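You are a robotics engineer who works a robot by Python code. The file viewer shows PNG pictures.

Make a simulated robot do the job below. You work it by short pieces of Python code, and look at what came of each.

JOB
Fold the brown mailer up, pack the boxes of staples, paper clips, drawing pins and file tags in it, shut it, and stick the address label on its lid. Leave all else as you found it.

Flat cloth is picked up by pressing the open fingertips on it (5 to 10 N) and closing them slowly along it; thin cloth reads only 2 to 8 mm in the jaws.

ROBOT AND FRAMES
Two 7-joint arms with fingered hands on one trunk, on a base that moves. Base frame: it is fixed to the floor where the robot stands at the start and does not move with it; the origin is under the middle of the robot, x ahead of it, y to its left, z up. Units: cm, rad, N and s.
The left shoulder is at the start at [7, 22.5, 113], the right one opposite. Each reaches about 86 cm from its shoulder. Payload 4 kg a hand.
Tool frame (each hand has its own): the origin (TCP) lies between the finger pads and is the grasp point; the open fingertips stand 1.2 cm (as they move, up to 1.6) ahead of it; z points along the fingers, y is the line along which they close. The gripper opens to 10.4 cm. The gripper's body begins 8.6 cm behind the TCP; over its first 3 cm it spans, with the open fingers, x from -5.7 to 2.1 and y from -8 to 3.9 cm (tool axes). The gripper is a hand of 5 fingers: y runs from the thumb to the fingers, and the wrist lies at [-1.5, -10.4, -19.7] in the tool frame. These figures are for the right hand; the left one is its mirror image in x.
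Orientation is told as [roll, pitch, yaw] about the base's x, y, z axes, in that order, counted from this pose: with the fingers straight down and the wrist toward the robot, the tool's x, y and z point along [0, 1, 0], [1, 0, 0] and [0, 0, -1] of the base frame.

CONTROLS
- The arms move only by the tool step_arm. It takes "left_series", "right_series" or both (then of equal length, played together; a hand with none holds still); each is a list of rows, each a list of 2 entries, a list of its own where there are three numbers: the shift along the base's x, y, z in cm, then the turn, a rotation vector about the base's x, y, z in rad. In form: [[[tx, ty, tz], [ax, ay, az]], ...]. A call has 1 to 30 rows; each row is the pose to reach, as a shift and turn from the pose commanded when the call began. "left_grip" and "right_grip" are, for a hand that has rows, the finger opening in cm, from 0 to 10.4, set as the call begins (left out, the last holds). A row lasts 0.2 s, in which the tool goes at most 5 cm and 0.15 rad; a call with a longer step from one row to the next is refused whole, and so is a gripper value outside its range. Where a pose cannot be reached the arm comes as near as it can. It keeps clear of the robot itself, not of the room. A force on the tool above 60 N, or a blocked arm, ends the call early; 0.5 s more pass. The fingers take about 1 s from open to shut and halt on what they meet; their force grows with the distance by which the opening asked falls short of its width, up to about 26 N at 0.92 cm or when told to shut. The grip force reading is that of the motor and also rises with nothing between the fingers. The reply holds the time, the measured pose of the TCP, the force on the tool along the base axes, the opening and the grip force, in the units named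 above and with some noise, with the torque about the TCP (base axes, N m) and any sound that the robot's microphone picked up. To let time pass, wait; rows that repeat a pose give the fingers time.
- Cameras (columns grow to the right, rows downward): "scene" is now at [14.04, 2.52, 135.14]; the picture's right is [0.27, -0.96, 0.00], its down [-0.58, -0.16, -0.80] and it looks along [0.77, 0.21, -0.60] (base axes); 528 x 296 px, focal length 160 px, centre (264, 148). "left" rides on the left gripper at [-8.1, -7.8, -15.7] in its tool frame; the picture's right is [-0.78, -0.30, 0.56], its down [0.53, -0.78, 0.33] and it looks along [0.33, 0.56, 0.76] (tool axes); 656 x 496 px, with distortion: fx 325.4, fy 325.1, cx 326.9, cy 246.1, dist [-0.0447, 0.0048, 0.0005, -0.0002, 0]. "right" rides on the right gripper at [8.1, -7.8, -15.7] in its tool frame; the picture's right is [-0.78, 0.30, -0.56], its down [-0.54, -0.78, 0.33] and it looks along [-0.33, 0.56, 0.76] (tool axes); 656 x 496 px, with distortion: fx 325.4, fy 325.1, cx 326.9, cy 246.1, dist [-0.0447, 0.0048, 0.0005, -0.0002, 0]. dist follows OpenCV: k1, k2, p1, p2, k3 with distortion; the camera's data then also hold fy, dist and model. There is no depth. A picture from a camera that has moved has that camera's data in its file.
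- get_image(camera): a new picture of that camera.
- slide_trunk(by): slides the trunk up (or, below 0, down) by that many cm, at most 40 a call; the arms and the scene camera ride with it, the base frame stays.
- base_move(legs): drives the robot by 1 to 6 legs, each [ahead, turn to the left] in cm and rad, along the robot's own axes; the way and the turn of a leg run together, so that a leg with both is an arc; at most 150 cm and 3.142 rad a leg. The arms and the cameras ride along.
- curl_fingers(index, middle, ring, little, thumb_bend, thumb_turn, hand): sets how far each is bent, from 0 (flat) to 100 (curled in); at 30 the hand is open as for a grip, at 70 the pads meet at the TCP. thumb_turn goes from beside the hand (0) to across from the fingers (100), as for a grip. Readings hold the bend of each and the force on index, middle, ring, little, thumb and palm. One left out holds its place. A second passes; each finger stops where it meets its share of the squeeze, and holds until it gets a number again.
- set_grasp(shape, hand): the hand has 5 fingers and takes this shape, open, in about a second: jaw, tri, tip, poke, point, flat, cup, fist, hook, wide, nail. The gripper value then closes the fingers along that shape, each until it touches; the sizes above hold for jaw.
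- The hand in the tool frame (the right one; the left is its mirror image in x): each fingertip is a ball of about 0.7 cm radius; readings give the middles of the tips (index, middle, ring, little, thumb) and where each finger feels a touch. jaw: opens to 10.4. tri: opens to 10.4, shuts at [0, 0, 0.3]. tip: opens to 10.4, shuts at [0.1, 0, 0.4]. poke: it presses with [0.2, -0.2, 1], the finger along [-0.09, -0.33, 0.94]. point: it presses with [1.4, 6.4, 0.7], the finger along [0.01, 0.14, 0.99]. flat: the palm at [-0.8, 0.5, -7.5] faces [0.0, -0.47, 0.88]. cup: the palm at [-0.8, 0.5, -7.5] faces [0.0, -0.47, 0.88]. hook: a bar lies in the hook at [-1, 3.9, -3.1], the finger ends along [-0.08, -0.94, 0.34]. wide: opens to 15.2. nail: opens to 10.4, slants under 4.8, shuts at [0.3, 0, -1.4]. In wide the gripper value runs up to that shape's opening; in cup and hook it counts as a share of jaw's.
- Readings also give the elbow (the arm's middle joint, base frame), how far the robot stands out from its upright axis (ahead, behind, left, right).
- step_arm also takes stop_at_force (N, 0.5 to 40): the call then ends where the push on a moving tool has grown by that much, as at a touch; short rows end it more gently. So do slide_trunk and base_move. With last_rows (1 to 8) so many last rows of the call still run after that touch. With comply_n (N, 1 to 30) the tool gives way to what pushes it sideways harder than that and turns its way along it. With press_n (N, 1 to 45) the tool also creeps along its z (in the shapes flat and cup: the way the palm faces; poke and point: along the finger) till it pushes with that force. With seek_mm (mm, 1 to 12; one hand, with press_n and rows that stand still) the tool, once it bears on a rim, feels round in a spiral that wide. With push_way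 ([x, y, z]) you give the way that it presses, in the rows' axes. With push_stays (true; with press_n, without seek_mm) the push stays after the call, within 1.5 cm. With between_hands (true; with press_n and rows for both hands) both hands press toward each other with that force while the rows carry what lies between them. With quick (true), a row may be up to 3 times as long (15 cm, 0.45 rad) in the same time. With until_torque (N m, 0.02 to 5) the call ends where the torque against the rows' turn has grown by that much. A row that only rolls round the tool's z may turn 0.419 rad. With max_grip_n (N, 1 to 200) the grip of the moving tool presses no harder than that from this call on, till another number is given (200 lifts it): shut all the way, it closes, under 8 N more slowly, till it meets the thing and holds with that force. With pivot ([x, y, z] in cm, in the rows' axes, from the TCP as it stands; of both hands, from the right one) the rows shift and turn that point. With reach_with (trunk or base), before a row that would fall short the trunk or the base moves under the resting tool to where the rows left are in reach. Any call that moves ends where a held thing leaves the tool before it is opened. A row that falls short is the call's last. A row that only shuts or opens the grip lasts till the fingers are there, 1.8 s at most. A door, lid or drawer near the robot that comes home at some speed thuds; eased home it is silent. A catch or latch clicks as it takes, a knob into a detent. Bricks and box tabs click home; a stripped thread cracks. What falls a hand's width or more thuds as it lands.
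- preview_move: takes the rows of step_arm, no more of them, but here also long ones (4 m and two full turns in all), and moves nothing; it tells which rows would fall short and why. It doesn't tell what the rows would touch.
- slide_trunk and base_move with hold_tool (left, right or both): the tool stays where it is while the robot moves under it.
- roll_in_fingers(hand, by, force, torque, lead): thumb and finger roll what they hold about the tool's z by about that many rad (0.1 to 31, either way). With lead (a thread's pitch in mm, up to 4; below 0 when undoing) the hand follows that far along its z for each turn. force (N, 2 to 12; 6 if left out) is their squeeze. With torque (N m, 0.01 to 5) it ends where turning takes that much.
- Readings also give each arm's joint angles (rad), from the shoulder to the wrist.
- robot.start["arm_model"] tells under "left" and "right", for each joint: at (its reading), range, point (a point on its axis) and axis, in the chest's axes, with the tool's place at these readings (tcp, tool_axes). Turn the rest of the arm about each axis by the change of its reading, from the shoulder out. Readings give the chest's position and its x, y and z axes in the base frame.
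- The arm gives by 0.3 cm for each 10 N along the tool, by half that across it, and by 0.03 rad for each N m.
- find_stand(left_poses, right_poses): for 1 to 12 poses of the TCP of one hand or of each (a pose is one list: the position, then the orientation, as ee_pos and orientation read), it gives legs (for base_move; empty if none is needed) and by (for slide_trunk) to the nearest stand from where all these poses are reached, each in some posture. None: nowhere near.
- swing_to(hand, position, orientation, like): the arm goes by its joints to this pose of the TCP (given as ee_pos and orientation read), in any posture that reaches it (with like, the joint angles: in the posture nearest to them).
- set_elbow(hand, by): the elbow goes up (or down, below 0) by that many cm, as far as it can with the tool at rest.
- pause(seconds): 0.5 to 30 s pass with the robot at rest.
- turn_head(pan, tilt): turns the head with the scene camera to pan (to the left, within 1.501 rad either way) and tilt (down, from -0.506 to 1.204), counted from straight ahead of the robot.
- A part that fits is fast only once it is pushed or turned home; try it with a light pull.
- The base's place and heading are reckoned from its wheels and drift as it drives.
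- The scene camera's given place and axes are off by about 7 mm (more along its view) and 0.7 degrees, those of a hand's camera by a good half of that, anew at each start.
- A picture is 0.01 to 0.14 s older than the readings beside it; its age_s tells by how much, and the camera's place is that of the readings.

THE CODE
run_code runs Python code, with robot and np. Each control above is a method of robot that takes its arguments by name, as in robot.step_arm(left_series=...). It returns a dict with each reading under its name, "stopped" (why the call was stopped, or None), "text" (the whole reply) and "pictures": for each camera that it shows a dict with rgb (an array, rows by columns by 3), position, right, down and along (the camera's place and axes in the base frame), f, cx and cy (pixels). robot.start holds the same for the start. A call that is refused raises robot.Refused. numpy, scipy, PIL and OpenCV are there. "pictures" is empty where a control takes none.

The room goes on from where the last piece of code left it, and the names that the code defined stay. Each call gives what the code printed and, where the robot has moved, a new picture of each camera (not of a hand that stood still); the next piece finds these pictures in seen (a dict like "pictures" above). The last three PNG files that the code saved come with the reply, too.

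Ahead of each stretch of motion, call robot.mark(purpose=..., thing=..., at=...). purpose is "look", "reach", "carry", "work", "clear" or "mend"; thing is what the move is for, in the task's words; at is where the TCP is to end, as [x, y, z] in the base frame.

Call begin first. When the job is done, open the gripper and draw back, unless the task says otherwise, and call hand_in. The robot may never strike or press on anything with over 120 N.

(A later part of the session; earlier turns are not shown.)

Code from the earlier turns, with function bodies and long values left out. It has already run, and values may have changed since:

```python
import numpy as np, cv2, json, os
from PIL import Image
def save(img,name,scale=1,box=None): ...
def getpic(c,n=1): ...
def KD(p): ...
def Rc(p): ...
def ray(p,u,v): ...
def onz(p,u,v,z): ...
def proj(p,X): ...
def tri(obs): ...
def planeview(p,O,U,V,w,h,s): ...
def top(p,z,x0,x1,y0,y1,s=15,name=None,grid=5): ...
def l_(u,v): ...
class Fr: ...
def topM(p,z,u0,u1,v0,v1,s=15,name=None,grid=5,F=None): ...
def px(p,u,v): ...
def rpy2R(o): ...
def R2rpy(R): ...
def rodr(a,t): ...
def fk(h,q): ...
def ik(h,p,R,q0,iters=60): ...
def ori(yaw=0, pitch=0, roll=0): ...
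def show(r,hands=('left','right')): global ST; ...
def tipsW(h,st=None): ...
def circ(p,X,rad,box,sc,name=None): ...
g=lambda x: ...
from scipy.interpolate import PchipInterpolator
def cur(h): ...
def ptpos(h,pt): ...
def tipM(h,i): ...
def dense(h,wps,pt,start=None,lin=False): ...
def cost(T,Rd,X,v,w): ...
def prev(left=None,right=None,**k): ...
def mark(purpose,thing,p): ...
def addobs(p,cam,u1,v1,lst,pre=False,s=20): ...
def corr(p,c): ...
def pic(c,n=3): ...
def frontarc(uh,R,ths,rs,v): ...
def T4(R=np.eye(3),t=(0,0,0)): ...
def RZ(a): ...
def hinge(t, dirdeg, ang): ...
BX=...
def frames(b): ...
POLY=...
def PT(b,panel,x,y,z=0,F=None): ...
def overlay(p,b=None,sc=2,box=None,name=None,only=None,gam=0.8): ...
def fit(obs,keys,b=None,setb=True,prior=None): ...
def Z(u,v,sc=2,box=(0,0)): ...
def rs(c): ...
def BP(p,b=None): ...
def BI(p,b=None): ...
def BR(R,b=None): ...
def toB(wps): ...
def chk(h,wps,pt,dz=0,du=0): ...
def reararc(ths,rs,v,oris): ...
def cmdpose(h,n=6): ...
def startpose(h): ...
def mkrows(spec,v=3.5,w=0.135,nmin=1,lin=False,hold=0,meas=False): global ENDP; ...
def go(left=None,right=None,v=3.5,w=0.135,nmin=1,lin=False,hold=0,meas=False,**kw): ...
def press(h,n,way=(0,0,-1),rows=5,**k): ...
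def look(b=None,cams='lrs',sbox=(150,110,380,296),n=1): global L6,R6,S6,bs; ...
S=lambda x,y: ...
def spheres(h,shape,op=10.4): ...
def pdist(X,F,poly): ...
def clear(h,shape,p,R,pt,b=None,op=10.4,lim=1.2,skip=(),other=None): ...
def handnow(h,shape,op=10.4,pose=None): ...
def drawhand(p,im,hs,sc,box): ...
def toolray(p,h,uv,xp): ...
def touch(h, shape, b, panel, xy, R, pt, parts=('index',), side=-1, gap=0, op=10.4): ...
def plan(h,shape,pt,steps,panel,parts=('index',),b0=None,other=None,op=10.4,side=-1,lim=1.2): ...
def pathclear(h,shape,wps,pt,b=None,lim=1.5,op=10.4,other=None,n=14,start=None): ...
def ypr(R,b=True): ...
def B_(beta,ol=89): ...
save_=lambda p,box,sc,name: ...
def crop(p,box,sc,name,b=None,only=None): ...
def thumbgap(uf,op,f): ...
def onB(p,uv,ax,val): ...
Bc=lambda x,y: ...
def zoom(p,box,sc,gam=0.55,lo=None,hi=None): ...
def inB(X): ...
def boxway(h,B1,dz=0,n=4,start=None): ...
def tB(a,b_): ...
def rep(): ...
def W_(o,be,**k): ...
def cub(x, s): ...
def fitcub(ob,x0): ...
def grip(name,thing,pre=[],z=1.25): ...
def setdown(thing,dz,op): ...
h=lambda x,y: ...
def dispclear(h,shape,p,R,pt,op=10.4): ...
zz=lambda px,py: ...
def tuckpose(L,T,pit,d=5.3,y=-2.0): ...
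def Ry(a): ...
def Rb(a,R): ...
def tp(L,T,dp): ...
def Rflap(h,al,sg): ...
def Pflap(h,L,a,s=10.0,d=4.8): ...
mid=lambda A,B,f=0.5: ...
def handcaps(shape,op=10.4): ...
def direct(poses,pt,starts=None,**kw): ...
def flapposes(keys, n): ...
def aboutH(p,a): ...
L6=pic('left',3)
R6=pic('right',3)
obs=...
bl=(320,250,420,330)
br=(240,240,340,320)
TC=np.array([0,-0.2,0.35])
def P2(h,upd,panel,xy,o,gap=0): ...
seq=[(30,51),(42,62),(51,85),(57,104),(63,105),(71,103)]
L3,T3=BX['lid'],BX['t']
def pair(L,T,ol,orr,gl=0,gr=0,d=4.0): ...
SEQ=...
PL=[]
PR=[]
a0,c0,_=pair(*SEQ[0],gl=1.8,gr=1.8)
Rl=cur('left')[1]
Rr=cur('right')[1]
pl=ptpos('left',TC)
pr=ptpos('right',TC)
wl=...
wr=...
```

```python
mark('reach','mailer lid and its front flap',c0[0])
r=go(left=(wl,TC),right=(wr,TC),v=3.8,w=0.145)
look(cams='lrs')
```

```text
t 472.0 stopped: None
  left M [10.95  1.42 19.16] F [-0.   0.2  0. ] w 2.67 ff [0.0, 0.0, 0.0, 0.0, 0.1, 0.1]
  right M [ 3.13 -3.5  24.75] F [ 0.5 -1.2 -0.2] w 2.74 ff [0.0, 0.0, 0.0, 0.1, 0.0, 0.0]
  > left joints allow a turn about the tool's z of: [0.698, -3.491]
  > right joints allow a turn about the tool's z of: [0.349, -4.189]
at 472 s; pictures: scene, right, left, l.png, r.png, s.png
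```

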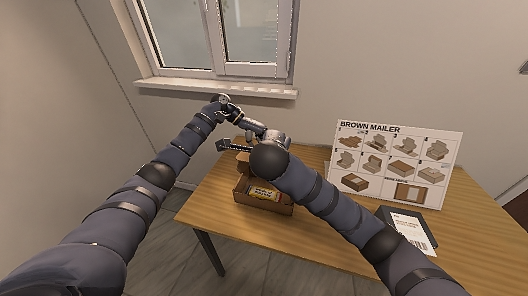

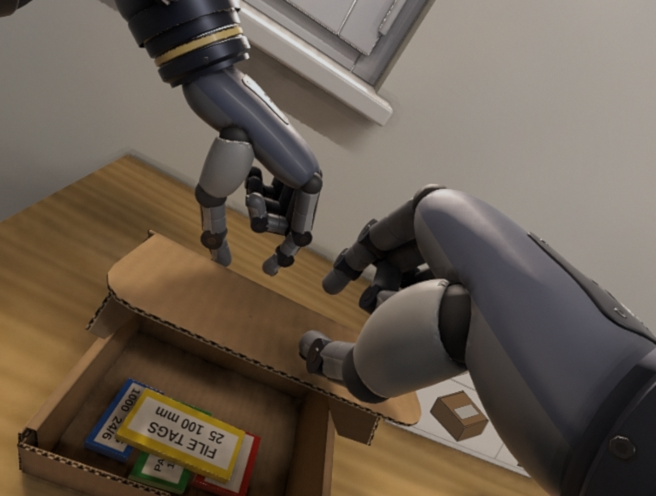

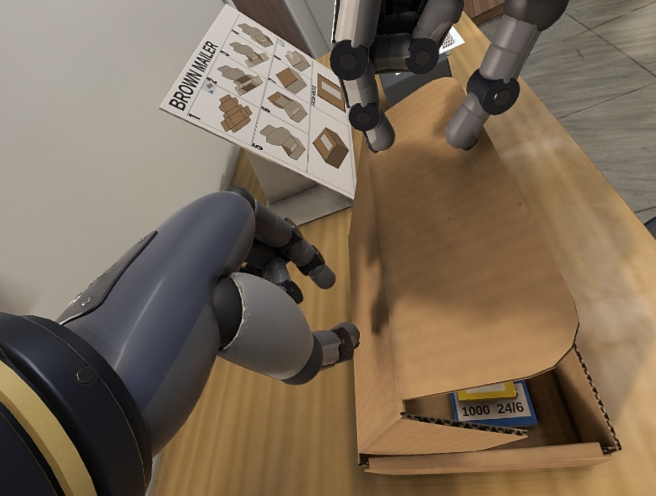

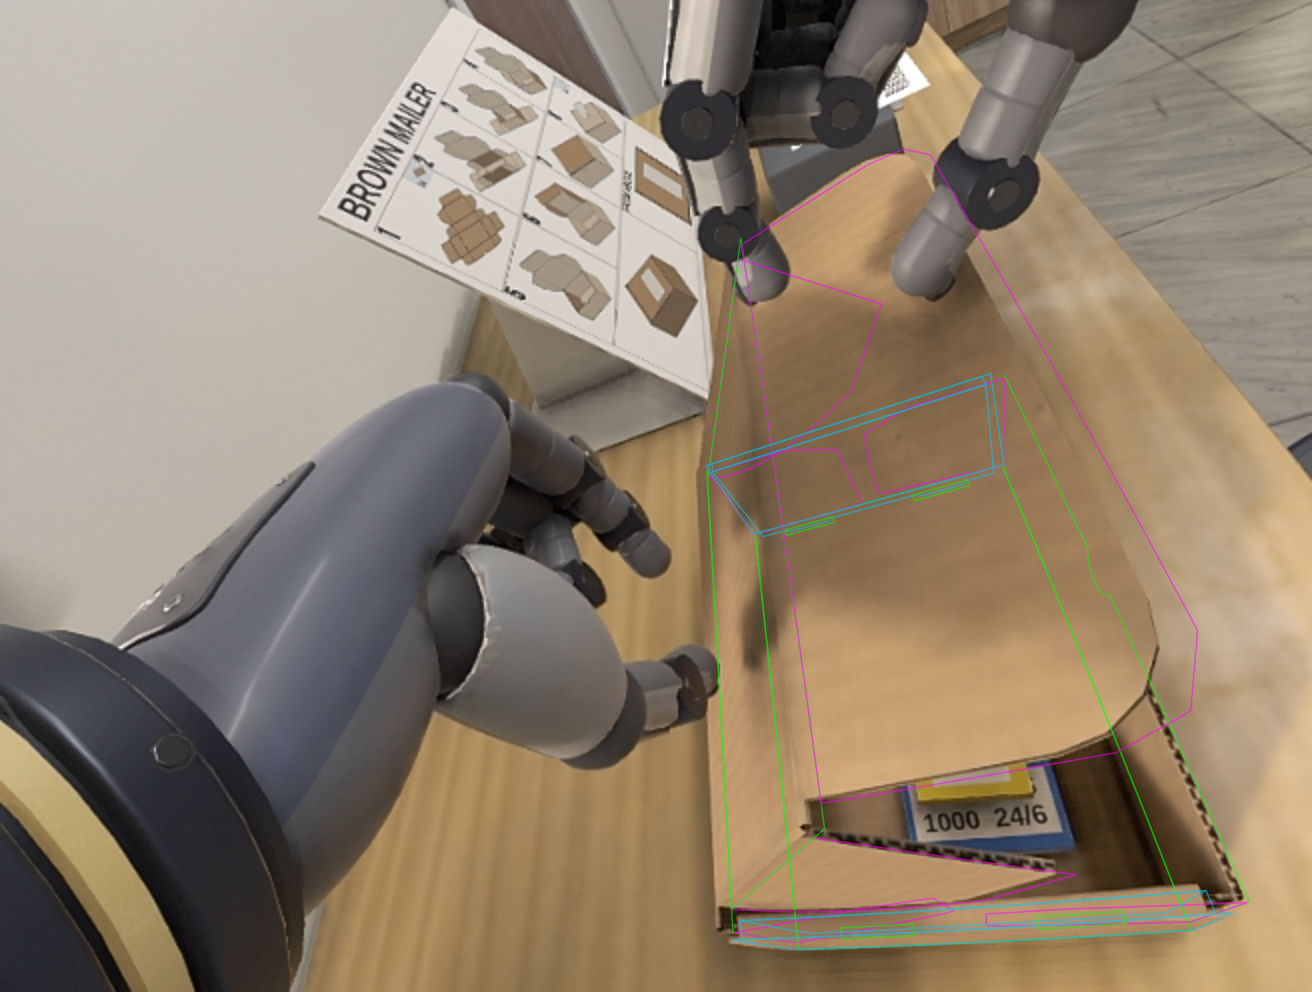

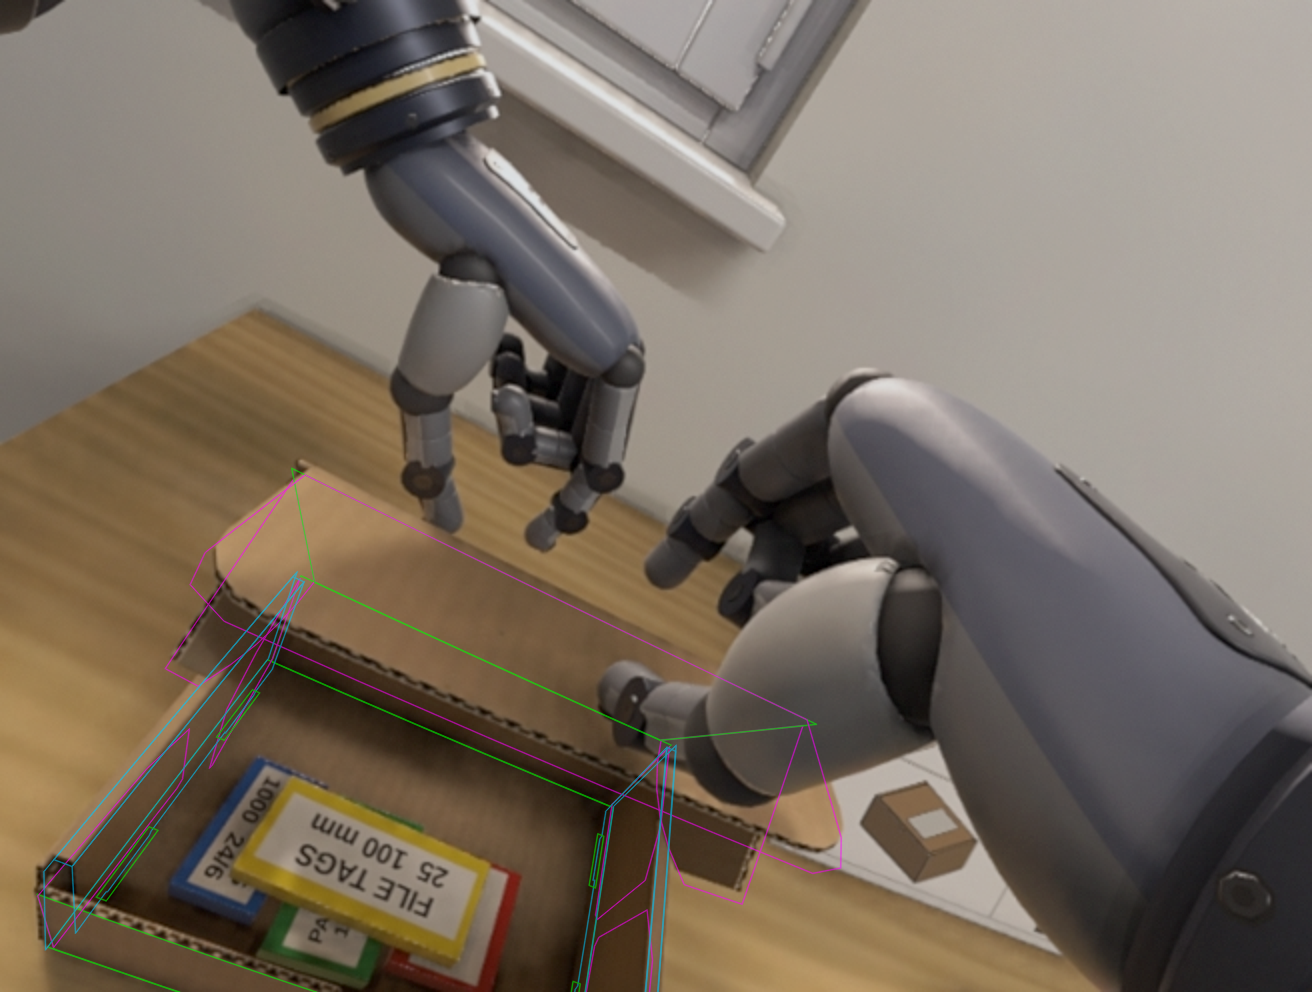

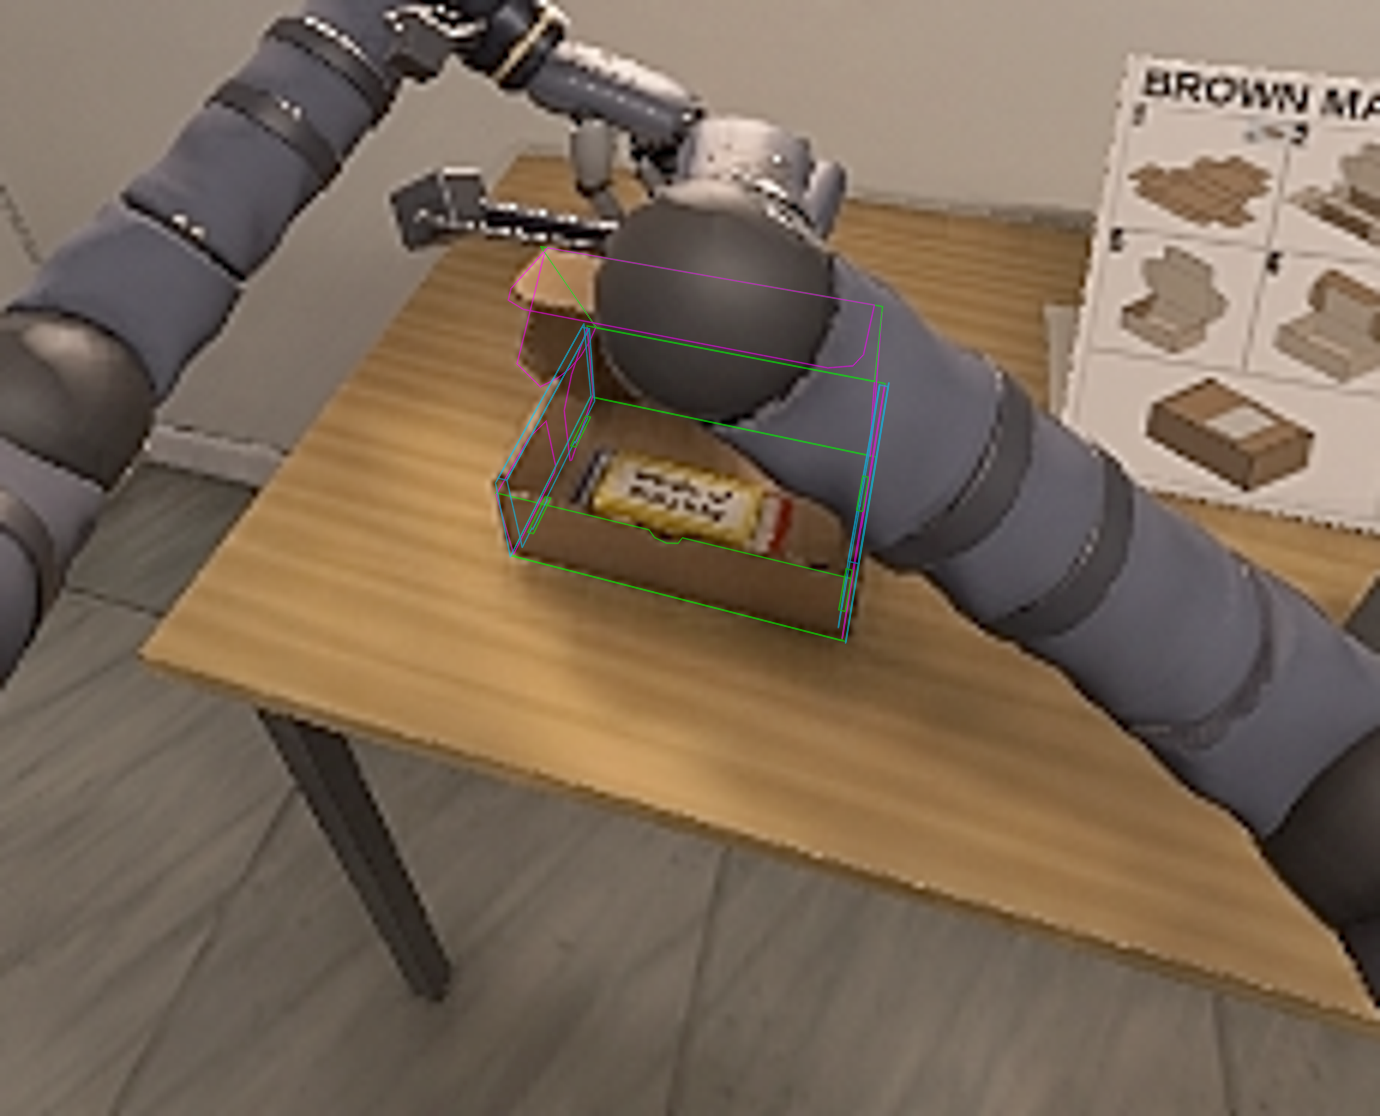

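```python
_fr0=frames
def frames(b):
    F=_fr0(b)
    if 'LL' in b: F['t']=F['lid']@hinge((b['LL'],0,0),0,b['t'])
    F['tt']=F['t']@T4(t=(b.get('TL',7),0,0));F['le']=F['lid']@T4(t=(b.get('LL',15),0,0))
    return F
BX['LL']=15.0;BX['TL']=7.0
obs=[(L6,'le',(0,10.46),Z(803,828)),(L6,'t',(0,10),Z(808,801)),(L6,'t',((0,10),(5.2,10)),Z(950,774)),
 (L6,'tt',((0,-8.4),(0,8.4)),Z(1140,578)),(L6,'tt',((0,-8.4),(0,8.4)),Z(1030,368)),(L6,'dl',(6.7,-11.73),Z(1055,866)),(L6,'f',(7.65,-11.2),Z(1240,897)),(L6,'f',((7.65,-11),(7.65,-2)),Z(1165,735)),(L6,'sl',(0.6,7.35),Z(1200,888)),(L6,'r',(7.65,11.2),Z(724,928)),
 (L6,'lid',((0,-10),(0,10)),Z(709,700)),
 (R6,'le',(0,10.46),Z(299,463)),(R6,'tt',((0,-8.4),(0,8.4)),Z(400,671)),(R6,'tt',((0,-8.4),(0,8.4)),Z(650,775)),(R6,'f',((7.65,-11),(7.65,-2)),Z(300,981)),(R6,'f',(7.65,-11.2),Z(42,890)),(R6,'dr',(6.7,6.6),Z(740,888)),(R6,'dl',(6.7,-6.6),Z(172,661)),(R6,'base',(-7.65,11.45),Z(42,940))]
print(PT(BX,'sl',0.6,7.35).round(1),BI(PT(BX,'sl',0.6,7.35)).round(1))
b=fit(obs,['u','v','yaw','lid','t','dl','dr','f','LL','TL'])
overlay(L6,name='l.png');overlay(R6,name='r.png');0
```

```text
[-1.1  8.5  7.9] [-7.4 10.9  7.9]
{'u': 6.22, 'v': -2.5, 'yaw': -0.99, 'lid': 28.84, 't': 49.17, 'dl': 84.74, 'dr': 61.56, 'f': 85.21, 'LL': 14.99, 'TL': 6.89} res [ 1.3  3.1  0.   0.3  0.4  9.1  2.   1.3  0.9  2.3  3.9  0.9  1.4  1.5  0.4  1.   3.7 15.7  4.8]
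at 472 s; pictures: l.png, r.png
```

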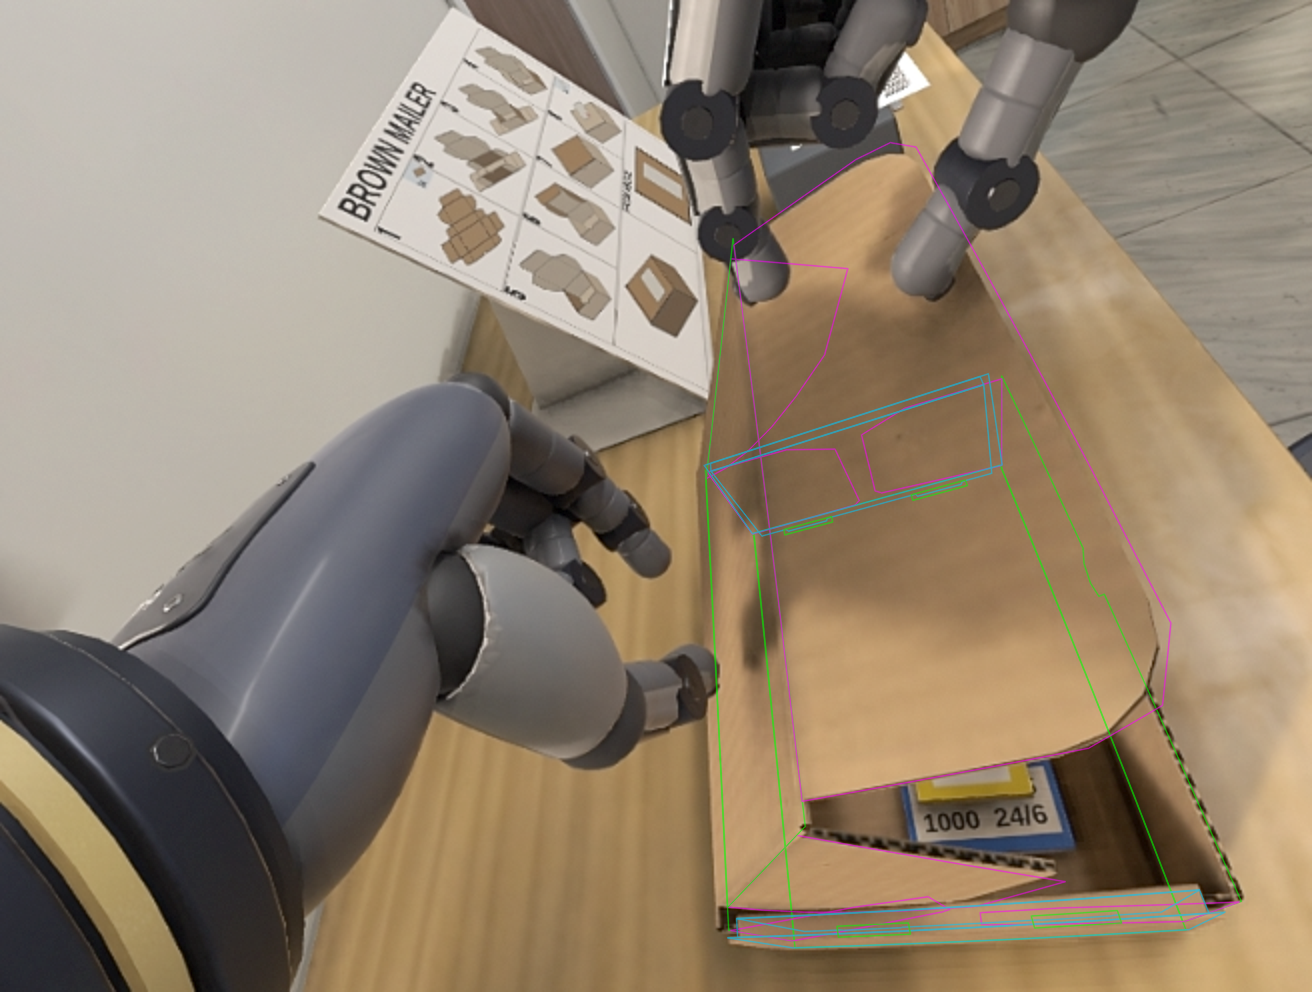

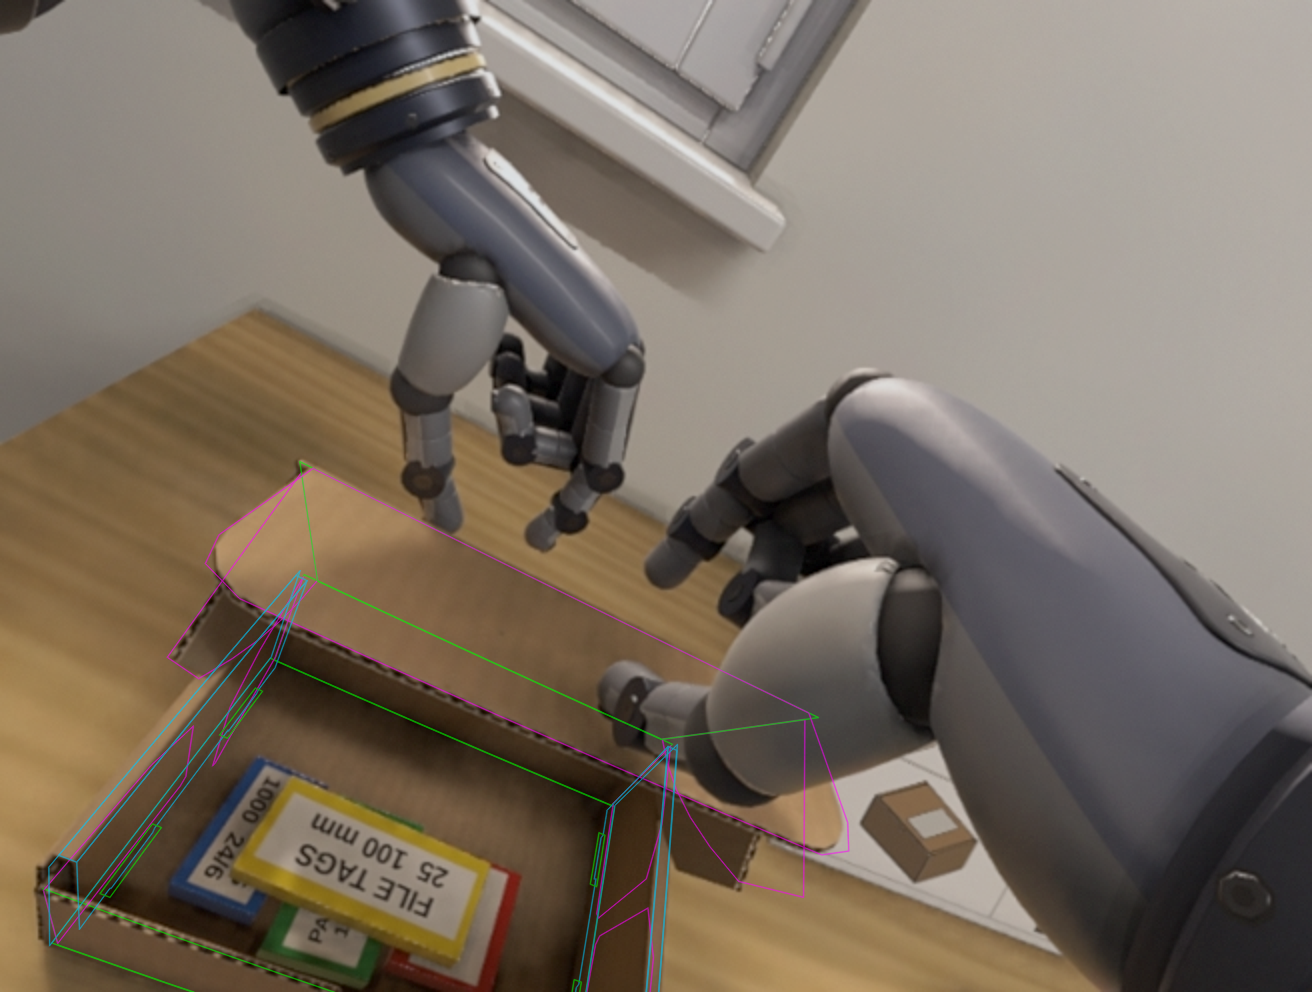

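```python
obs[-3]=(R6,'dr',(6.7,11.73),Z(740,888));obs[-2]=(R6,'dl',(6.7,-11.73),Z(172,661))
b=fit(obs,['u','v','yaw','lid','t','dl','dr','f','TL'],{**BX,'dr':85})
L3,T3=BX['lid'],BX['t']
def seqposes(K,n,t0=0,t1=1):
    K=np.array(K,float);x=np.linspace(0,1,len(K));t=np.linspace(0,1,n+1)[1:];t=0.6*t+0.4*(3*t**2-2*t**3)
    V=PchipInterpolator(x,K)(t);out={'left':[],'right':[]}
    for v in V:
        a,c,b=pair(v[0],v[1],(-75,10,v[2]),(0,v[3],v[4]),v[5],v[6]);out['left'].append(a);out['right'].append(c)
    return out
K=[(L3,T3,-10,25,10,1.8,1.8),(L3+0.5,T3+0.5,-10,26,10,0,0),(38,57,-8,30,9,0,0),(46,72,-7,35,8,0,0),(52,88,-6,41,7,0,0),(57,103,-4,46,6,0,0)]
PS=seqposes(K,16)
direct(PS,TC,preview=True)
mark('work','mailer lid and its front flap',PS['right'][-1][0])
r=direct(PS,TC,left_grip=0,right_grip=0,max_grip_n=10)
for hh in('left','right'): print(ST[hh+'_fingertips'],ST.get(hh+'_touch'))
look({**BX,'lid':57,'t':103},cams='lr')
```

```text
{'u': 6.35, 'v': -2.48, 'yaw': -0.56, 'lid': 29.06, 't': 49.05, 'dl': 87.26, 'dr': 86.88, 'f': 84.68, 'TL': 6.93} res [1.2 2.9 0.4 0.2 0.2 2.8 1.2 1.1 1.6 2.7 2.8 0.8 1.  1.  1.  0.6 1.8 2.  5.6]
every row is in reach
left fingertips at the last pose, as now bent (base frame): [[59.2, 36.3, 91.3], [58.4, 39.7, 95.9], [59.5, 41.0, 96.4], [60.3, 41.8, 97.0], [56.9, 39.6, 90.7]]
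right fingertips at the last pose, as now bent (base frame): [[55.3, 31.8, 90.4], [50.8, 28.8, 92.2], [50.8, 26.9, 92.4], [50.8, 25.6, 92.7], [52.6, 30.9, 87.7]]
t 475.7 stopped: None
  left M [ 5.35  1.36 15.21] F [1.6 0.5 0.9] w 0.01 ff [0.1, 0.1, 0.0, 0.1, 0.1, 0.0]
  right M [-1.1  -3.49 13.32] F [-2.  -1.2  1.5] w 0.0 ff [0.0, 0.0, 0.1, 0.1, 0.1, 0.0]
  > left joints allow a turn about the tool's z of: [2.269, -3.84]
  > right joints allow a turn about the tool's z of: [0.698, -2.269]
[[-0.15, 0.36, 0.43], [0.87, -0.4, -4.61], [2.5, -0.64, -5.58], [3.74, -0.83, -6.2], [0.13, -0.82, 0.45]] [[-0.96, 0.13, 0.64], None, None, None, [-0.42, -0.98, -0.68]]
[[0.15, 0.41, 0.4], [-0.77, -0.22, -5.79], [-2.52, -0.33, -6.51], [-3.67, -0.51, -7.03], [-0.1, -0.5, 0.36]] [[0.75, 0.41, 0.64], None, None, None, [0.41, -0.67, -0.65]]
at 476 s; pictures: scene, right, left, l.png, r.png
```

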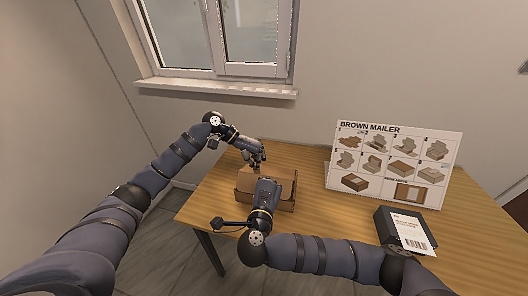

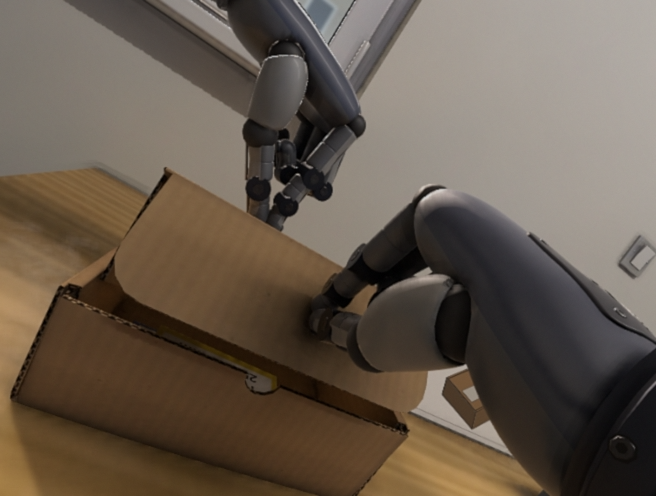

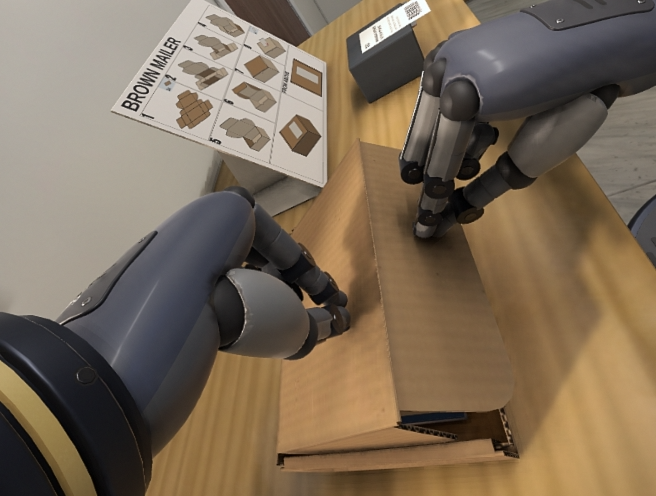

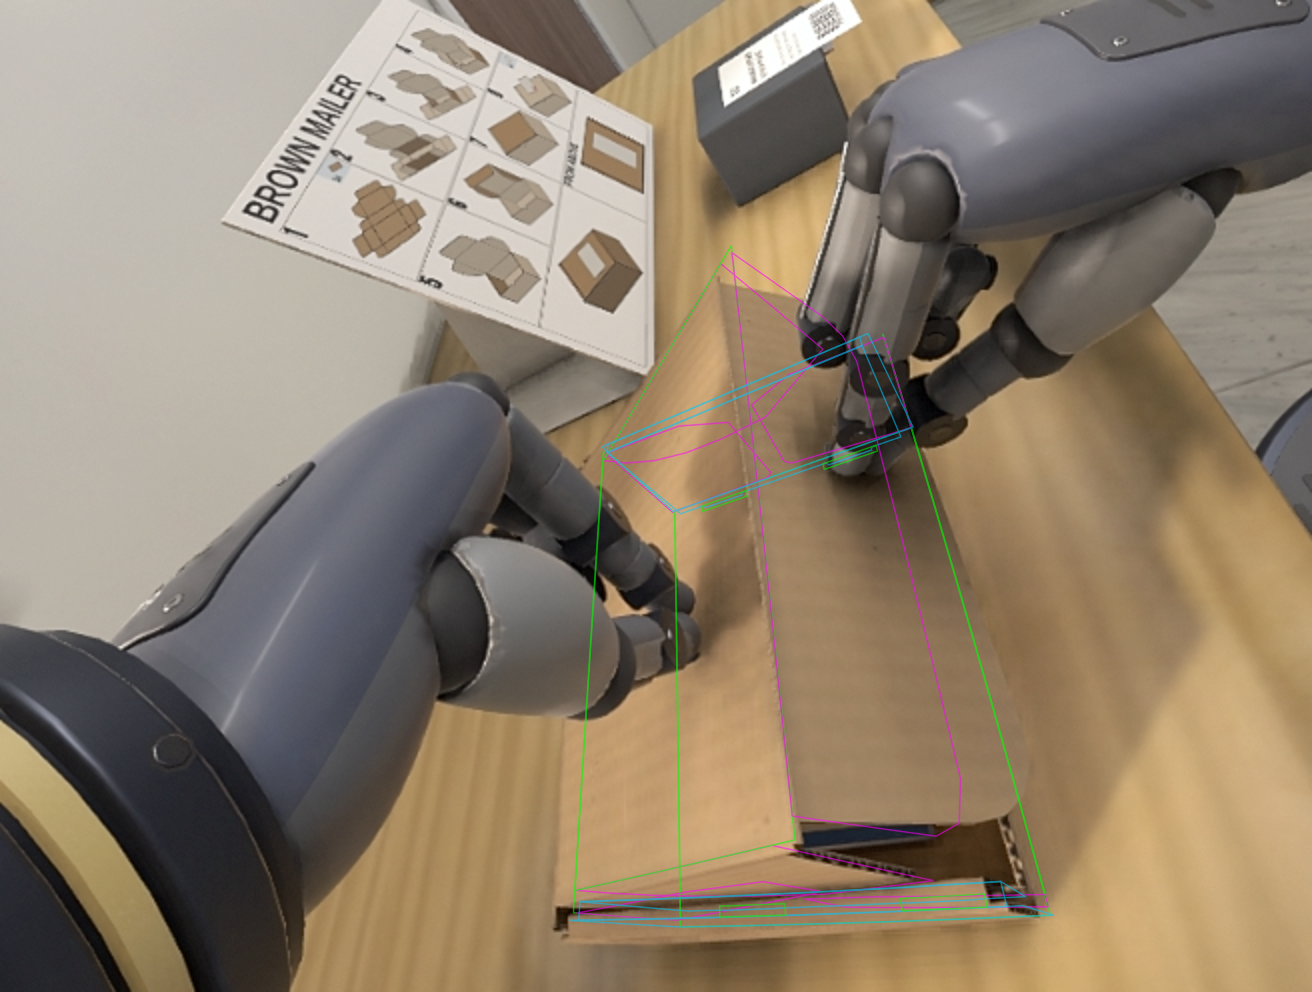

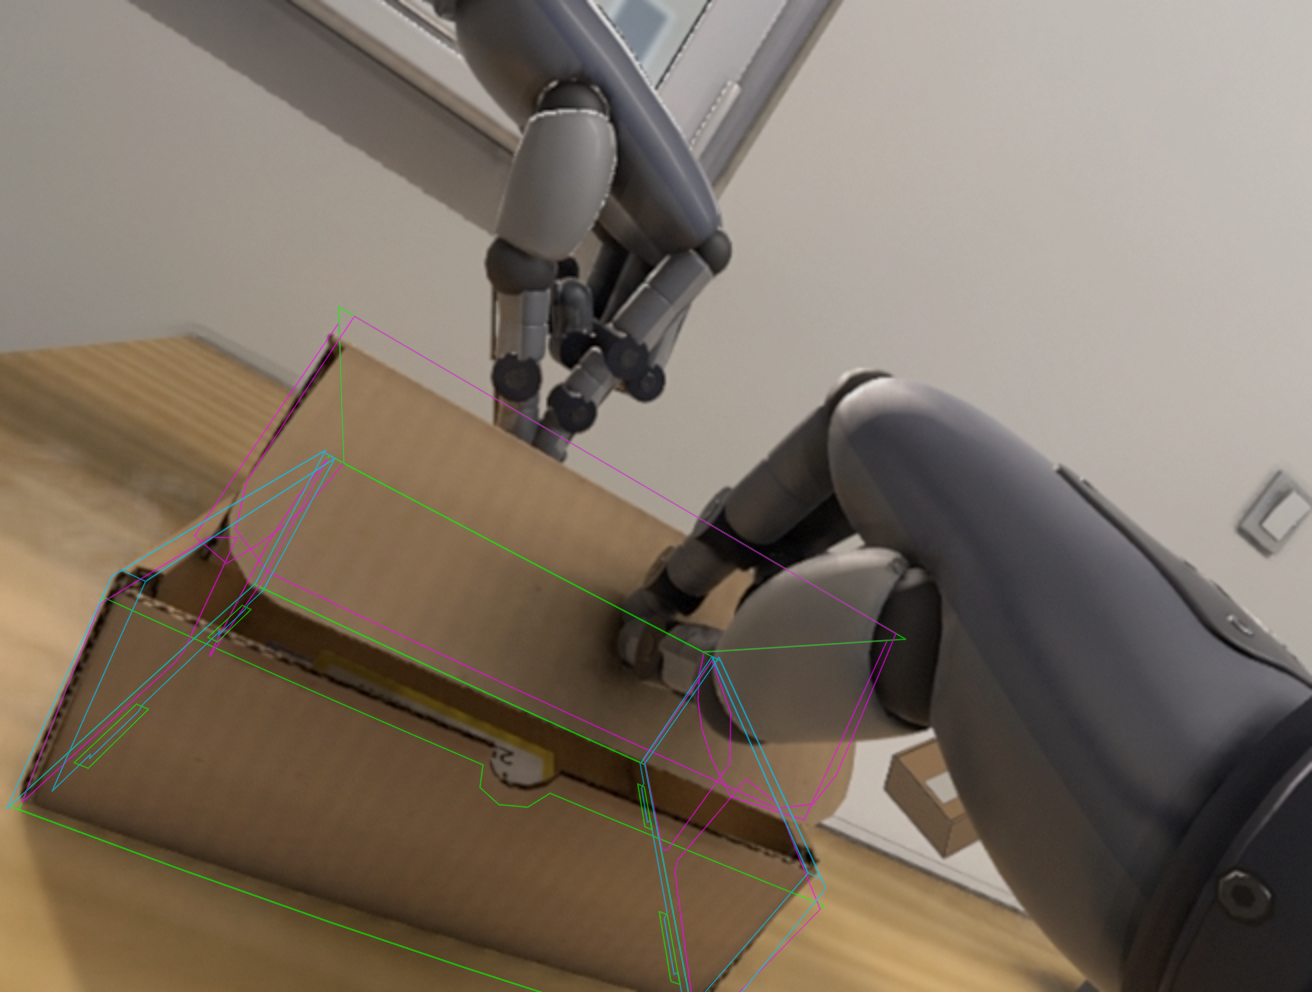

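```python
LL1=L6
obs=[(L6,'le',(0,10.46),Z(798,849)),(L6,'le',(0,-10.46),Z(720,279)),(L6,'t',((0,10),(5.2,10)),Z(930,822)),
 (L6,'tt',((0,-8.4),(0,8.4)),Z(1018,735)),(L6,'tt',((0,-8.4),(0,8.4)),Z(960,555)),(L6,'f',(7.65,-11.2),Z(1028,897)),(L6,'sl',(0.6,7.35),Z(982,882)),(L6,'r',(7.65,11.2),Z(558,926)),
 (R6,'le',(0,10.46),Z(333,338)),(R6,'tt',((0,-8.4),(0,8.4)),Z(400,651)),(R6,'tt',((0,-8.4),(0,8.4)),Z(700,779)),(R6,'f',((7.65,-11),(7.65,-2)),Z(300,668)),(R6,'f',(7.65,-11.2),Z(117,591)),(R6,'f',(7.65,11.2),Z(808,865)),(R6,'base',(-7.65,11.45),Z(23,800)),(R6,'base',((-7.65,-11),(-7.65,11)),Z(500,948))]
b=fit(obs,['u','v','yaw','lid','t','f'],{**BX,'lid':60,'t':90})
overlay(L6,name='l.png');overlay(R6,name='r.png')
print('tuck tip',BI(PT(BX,'tt',0,0)).round(2),'wall top',BI(PT(BX,'f',7.65,0)).round(2))
for hh,k in(('left','lid'),('right','t')):
    for i in (0,4): print(hh,(np.linalg.inv(frames(BX)[k])@np.r_[ptpos(hh,ST[hh+'_fingertips'][i]),1]).round(2))
```

```text
{'u': 7.35, 'v': -2.21, 'yaw': 1.88, 'lid': 60.33, 't': 79.09, 'f': 84.19} res [2.9 4.  1.3 1.2 1.2 3.4 1.7 2.9 5.9 0.1 0.2 0.2 0.8 3.  3.7 1.1]
tuck tip [-9.75  0.   10.12] wall top [-8.42 -0.    7.7 ]
left [11.99  3.18 -1.22  1.  ]
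left [11.85  4.37 -1.02  1.  ]
right [ 3.3  -0.84 -0.76  1.  ]
right [ 4.21 -1.06 -0.83  1.  ]
at 476 s; pictures: l.png, r.png
```

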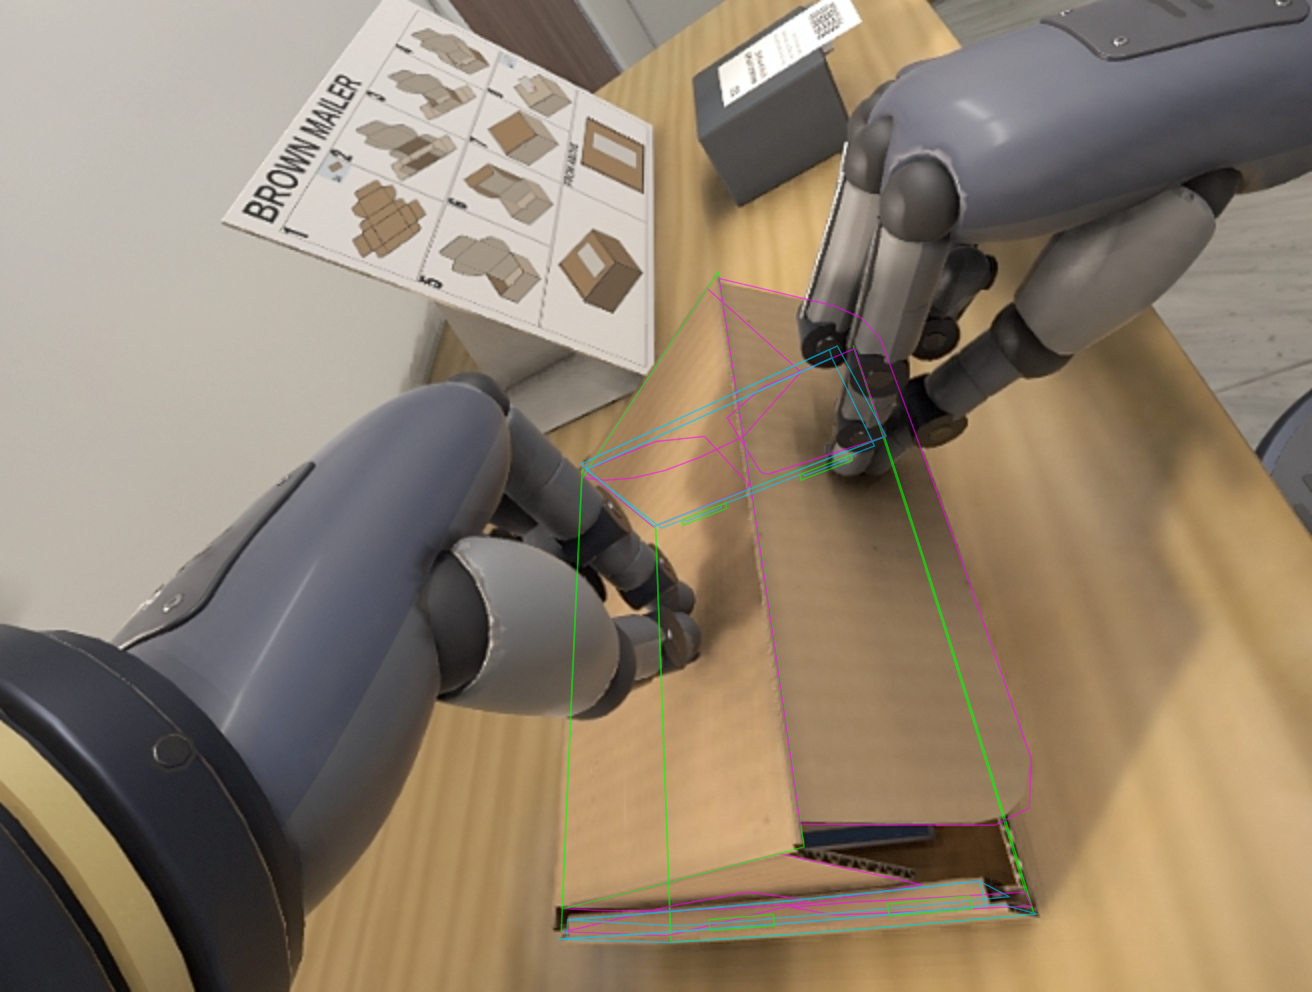

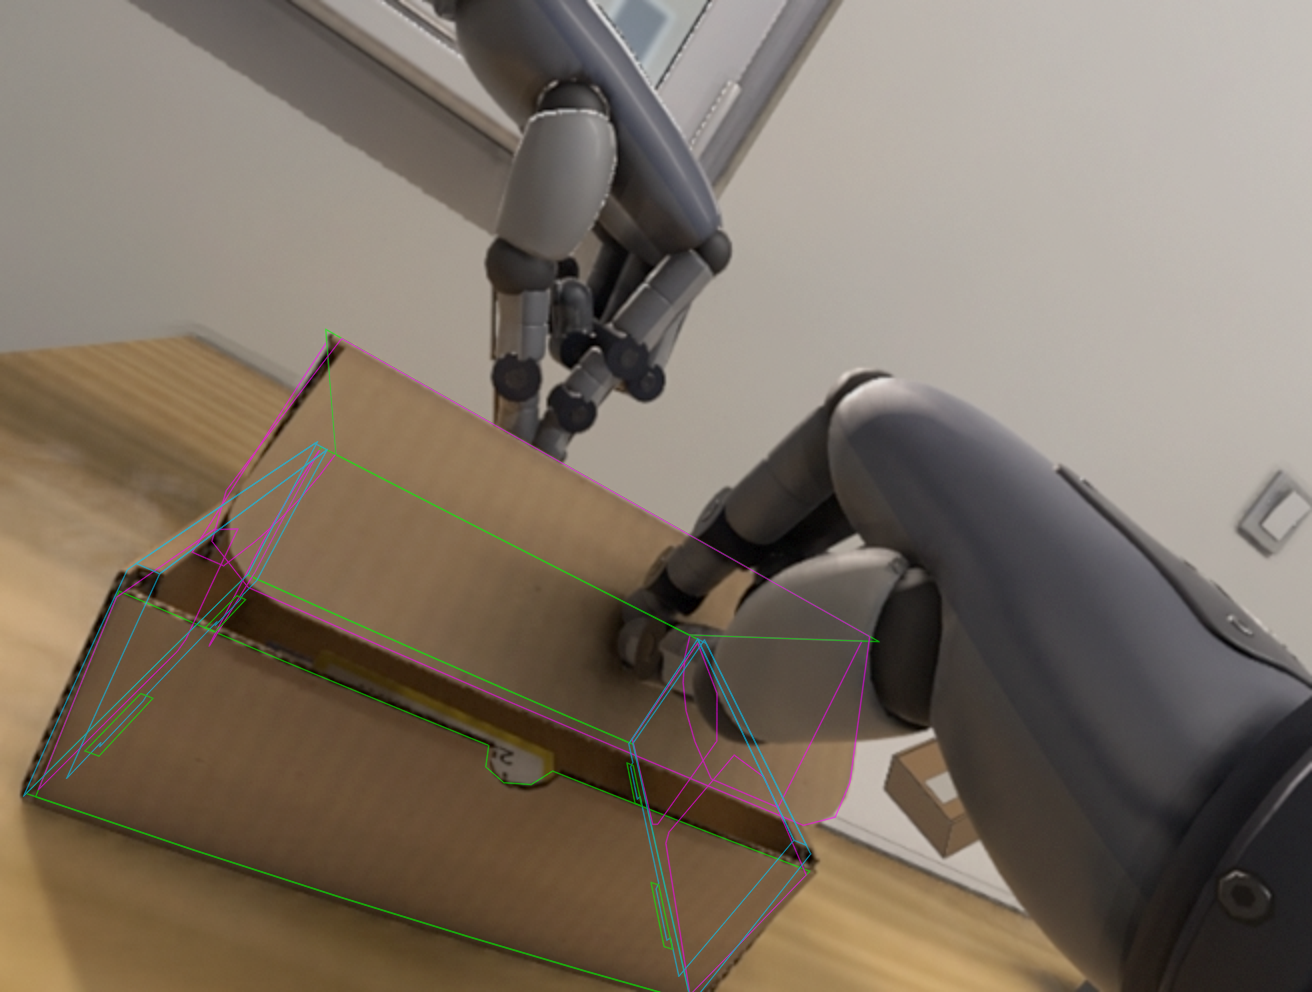

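```python
Rbk=BR(ori(-72,12,-6))
pbk=touch('left','tip',BX,'r',(6.9,0.3),Rbk,TC,('index','ttip'),-1,0,0.0);print(BI(pbk),clear('left','tip',pbk,Rbk,TC,BX,0,lim=1.5))
pl=BI(ptpos('left',TC));print(pl)
wl=[(BP(pl+[1.8,-0.3,0.6]),cur('left')[1]),(BP([6.5,1.3,11.8]),Rbk),(BP([9.6,0.4,9.0]),Rbk),(BP(BI(pbk)+[0.7,0,0]),Rbk),(BP(BI(pbk)+[0.05,0,0]),Rbk)]
chk('left',wl,TC);pathclear('left','tip',wl,TC,op=0,lim=1.2);prev(left=(wl,TC),v=2.5)
```

```text
[9.079 0.3   6.972] {'ttip/r': -0.0, 'ttip/lid': -0.0, 'index/r': 0.8, 'index/lid': 0.8, 'thumb/lid': 1.4}
[-1.947  3.765 14.833]
['d51 m0.63', 'd57 m0.70', 'd60 m0.71', 'd60 m0.72', 'd60 m0.73']
clearance {'ttip/lid': (0.0, 1.0), 'index/lid': (0.8, 1.0), 'ttip/r': (0.0, 1.0), 'index/r': (0.8, 1.0)}
8 rows: every row is in reach
left fingertips at the last pose, as now bent (base frame): [[69.7, 38.6, 83.1], [69.8, 41.0, 87.8], [70.8, 42.4, 88.5], [71.6, 43.4, 88.9], [69.2, 39.6, 82.9]]
at 478 s; pictures: scene
```

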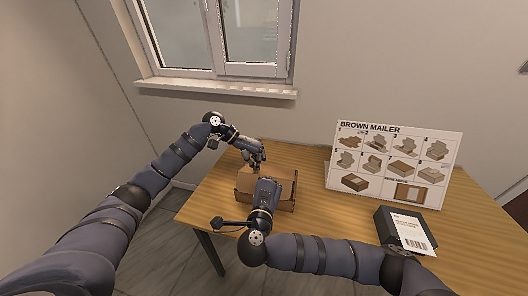

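```python
mark('reach','rear wall of the mailer (to back it up)',pbk)
r=go(left=(wl,TC),v=2.5,meas=True)
look(cams='lr')
```

```text
t 480.0 stopped: None
  left M [16.69 -1.74  7.36] F [ 2.8 -0.3  0.2] w 0.01 ff [0.1, 0.0, 0.0, 0.1, 0.0, 0.1]
  right M [-1.05 -3.47 13.32] F [-2.3  0.1  2.3] w 0.0 ff [0.0, 0.0, 0.0, 0.0, 0.0, 0.0]
  > left joints allow a turn about the tool's z of: [0.349, -2.967]
at 480 s; pictures: scene, left, l.png, r.png
```

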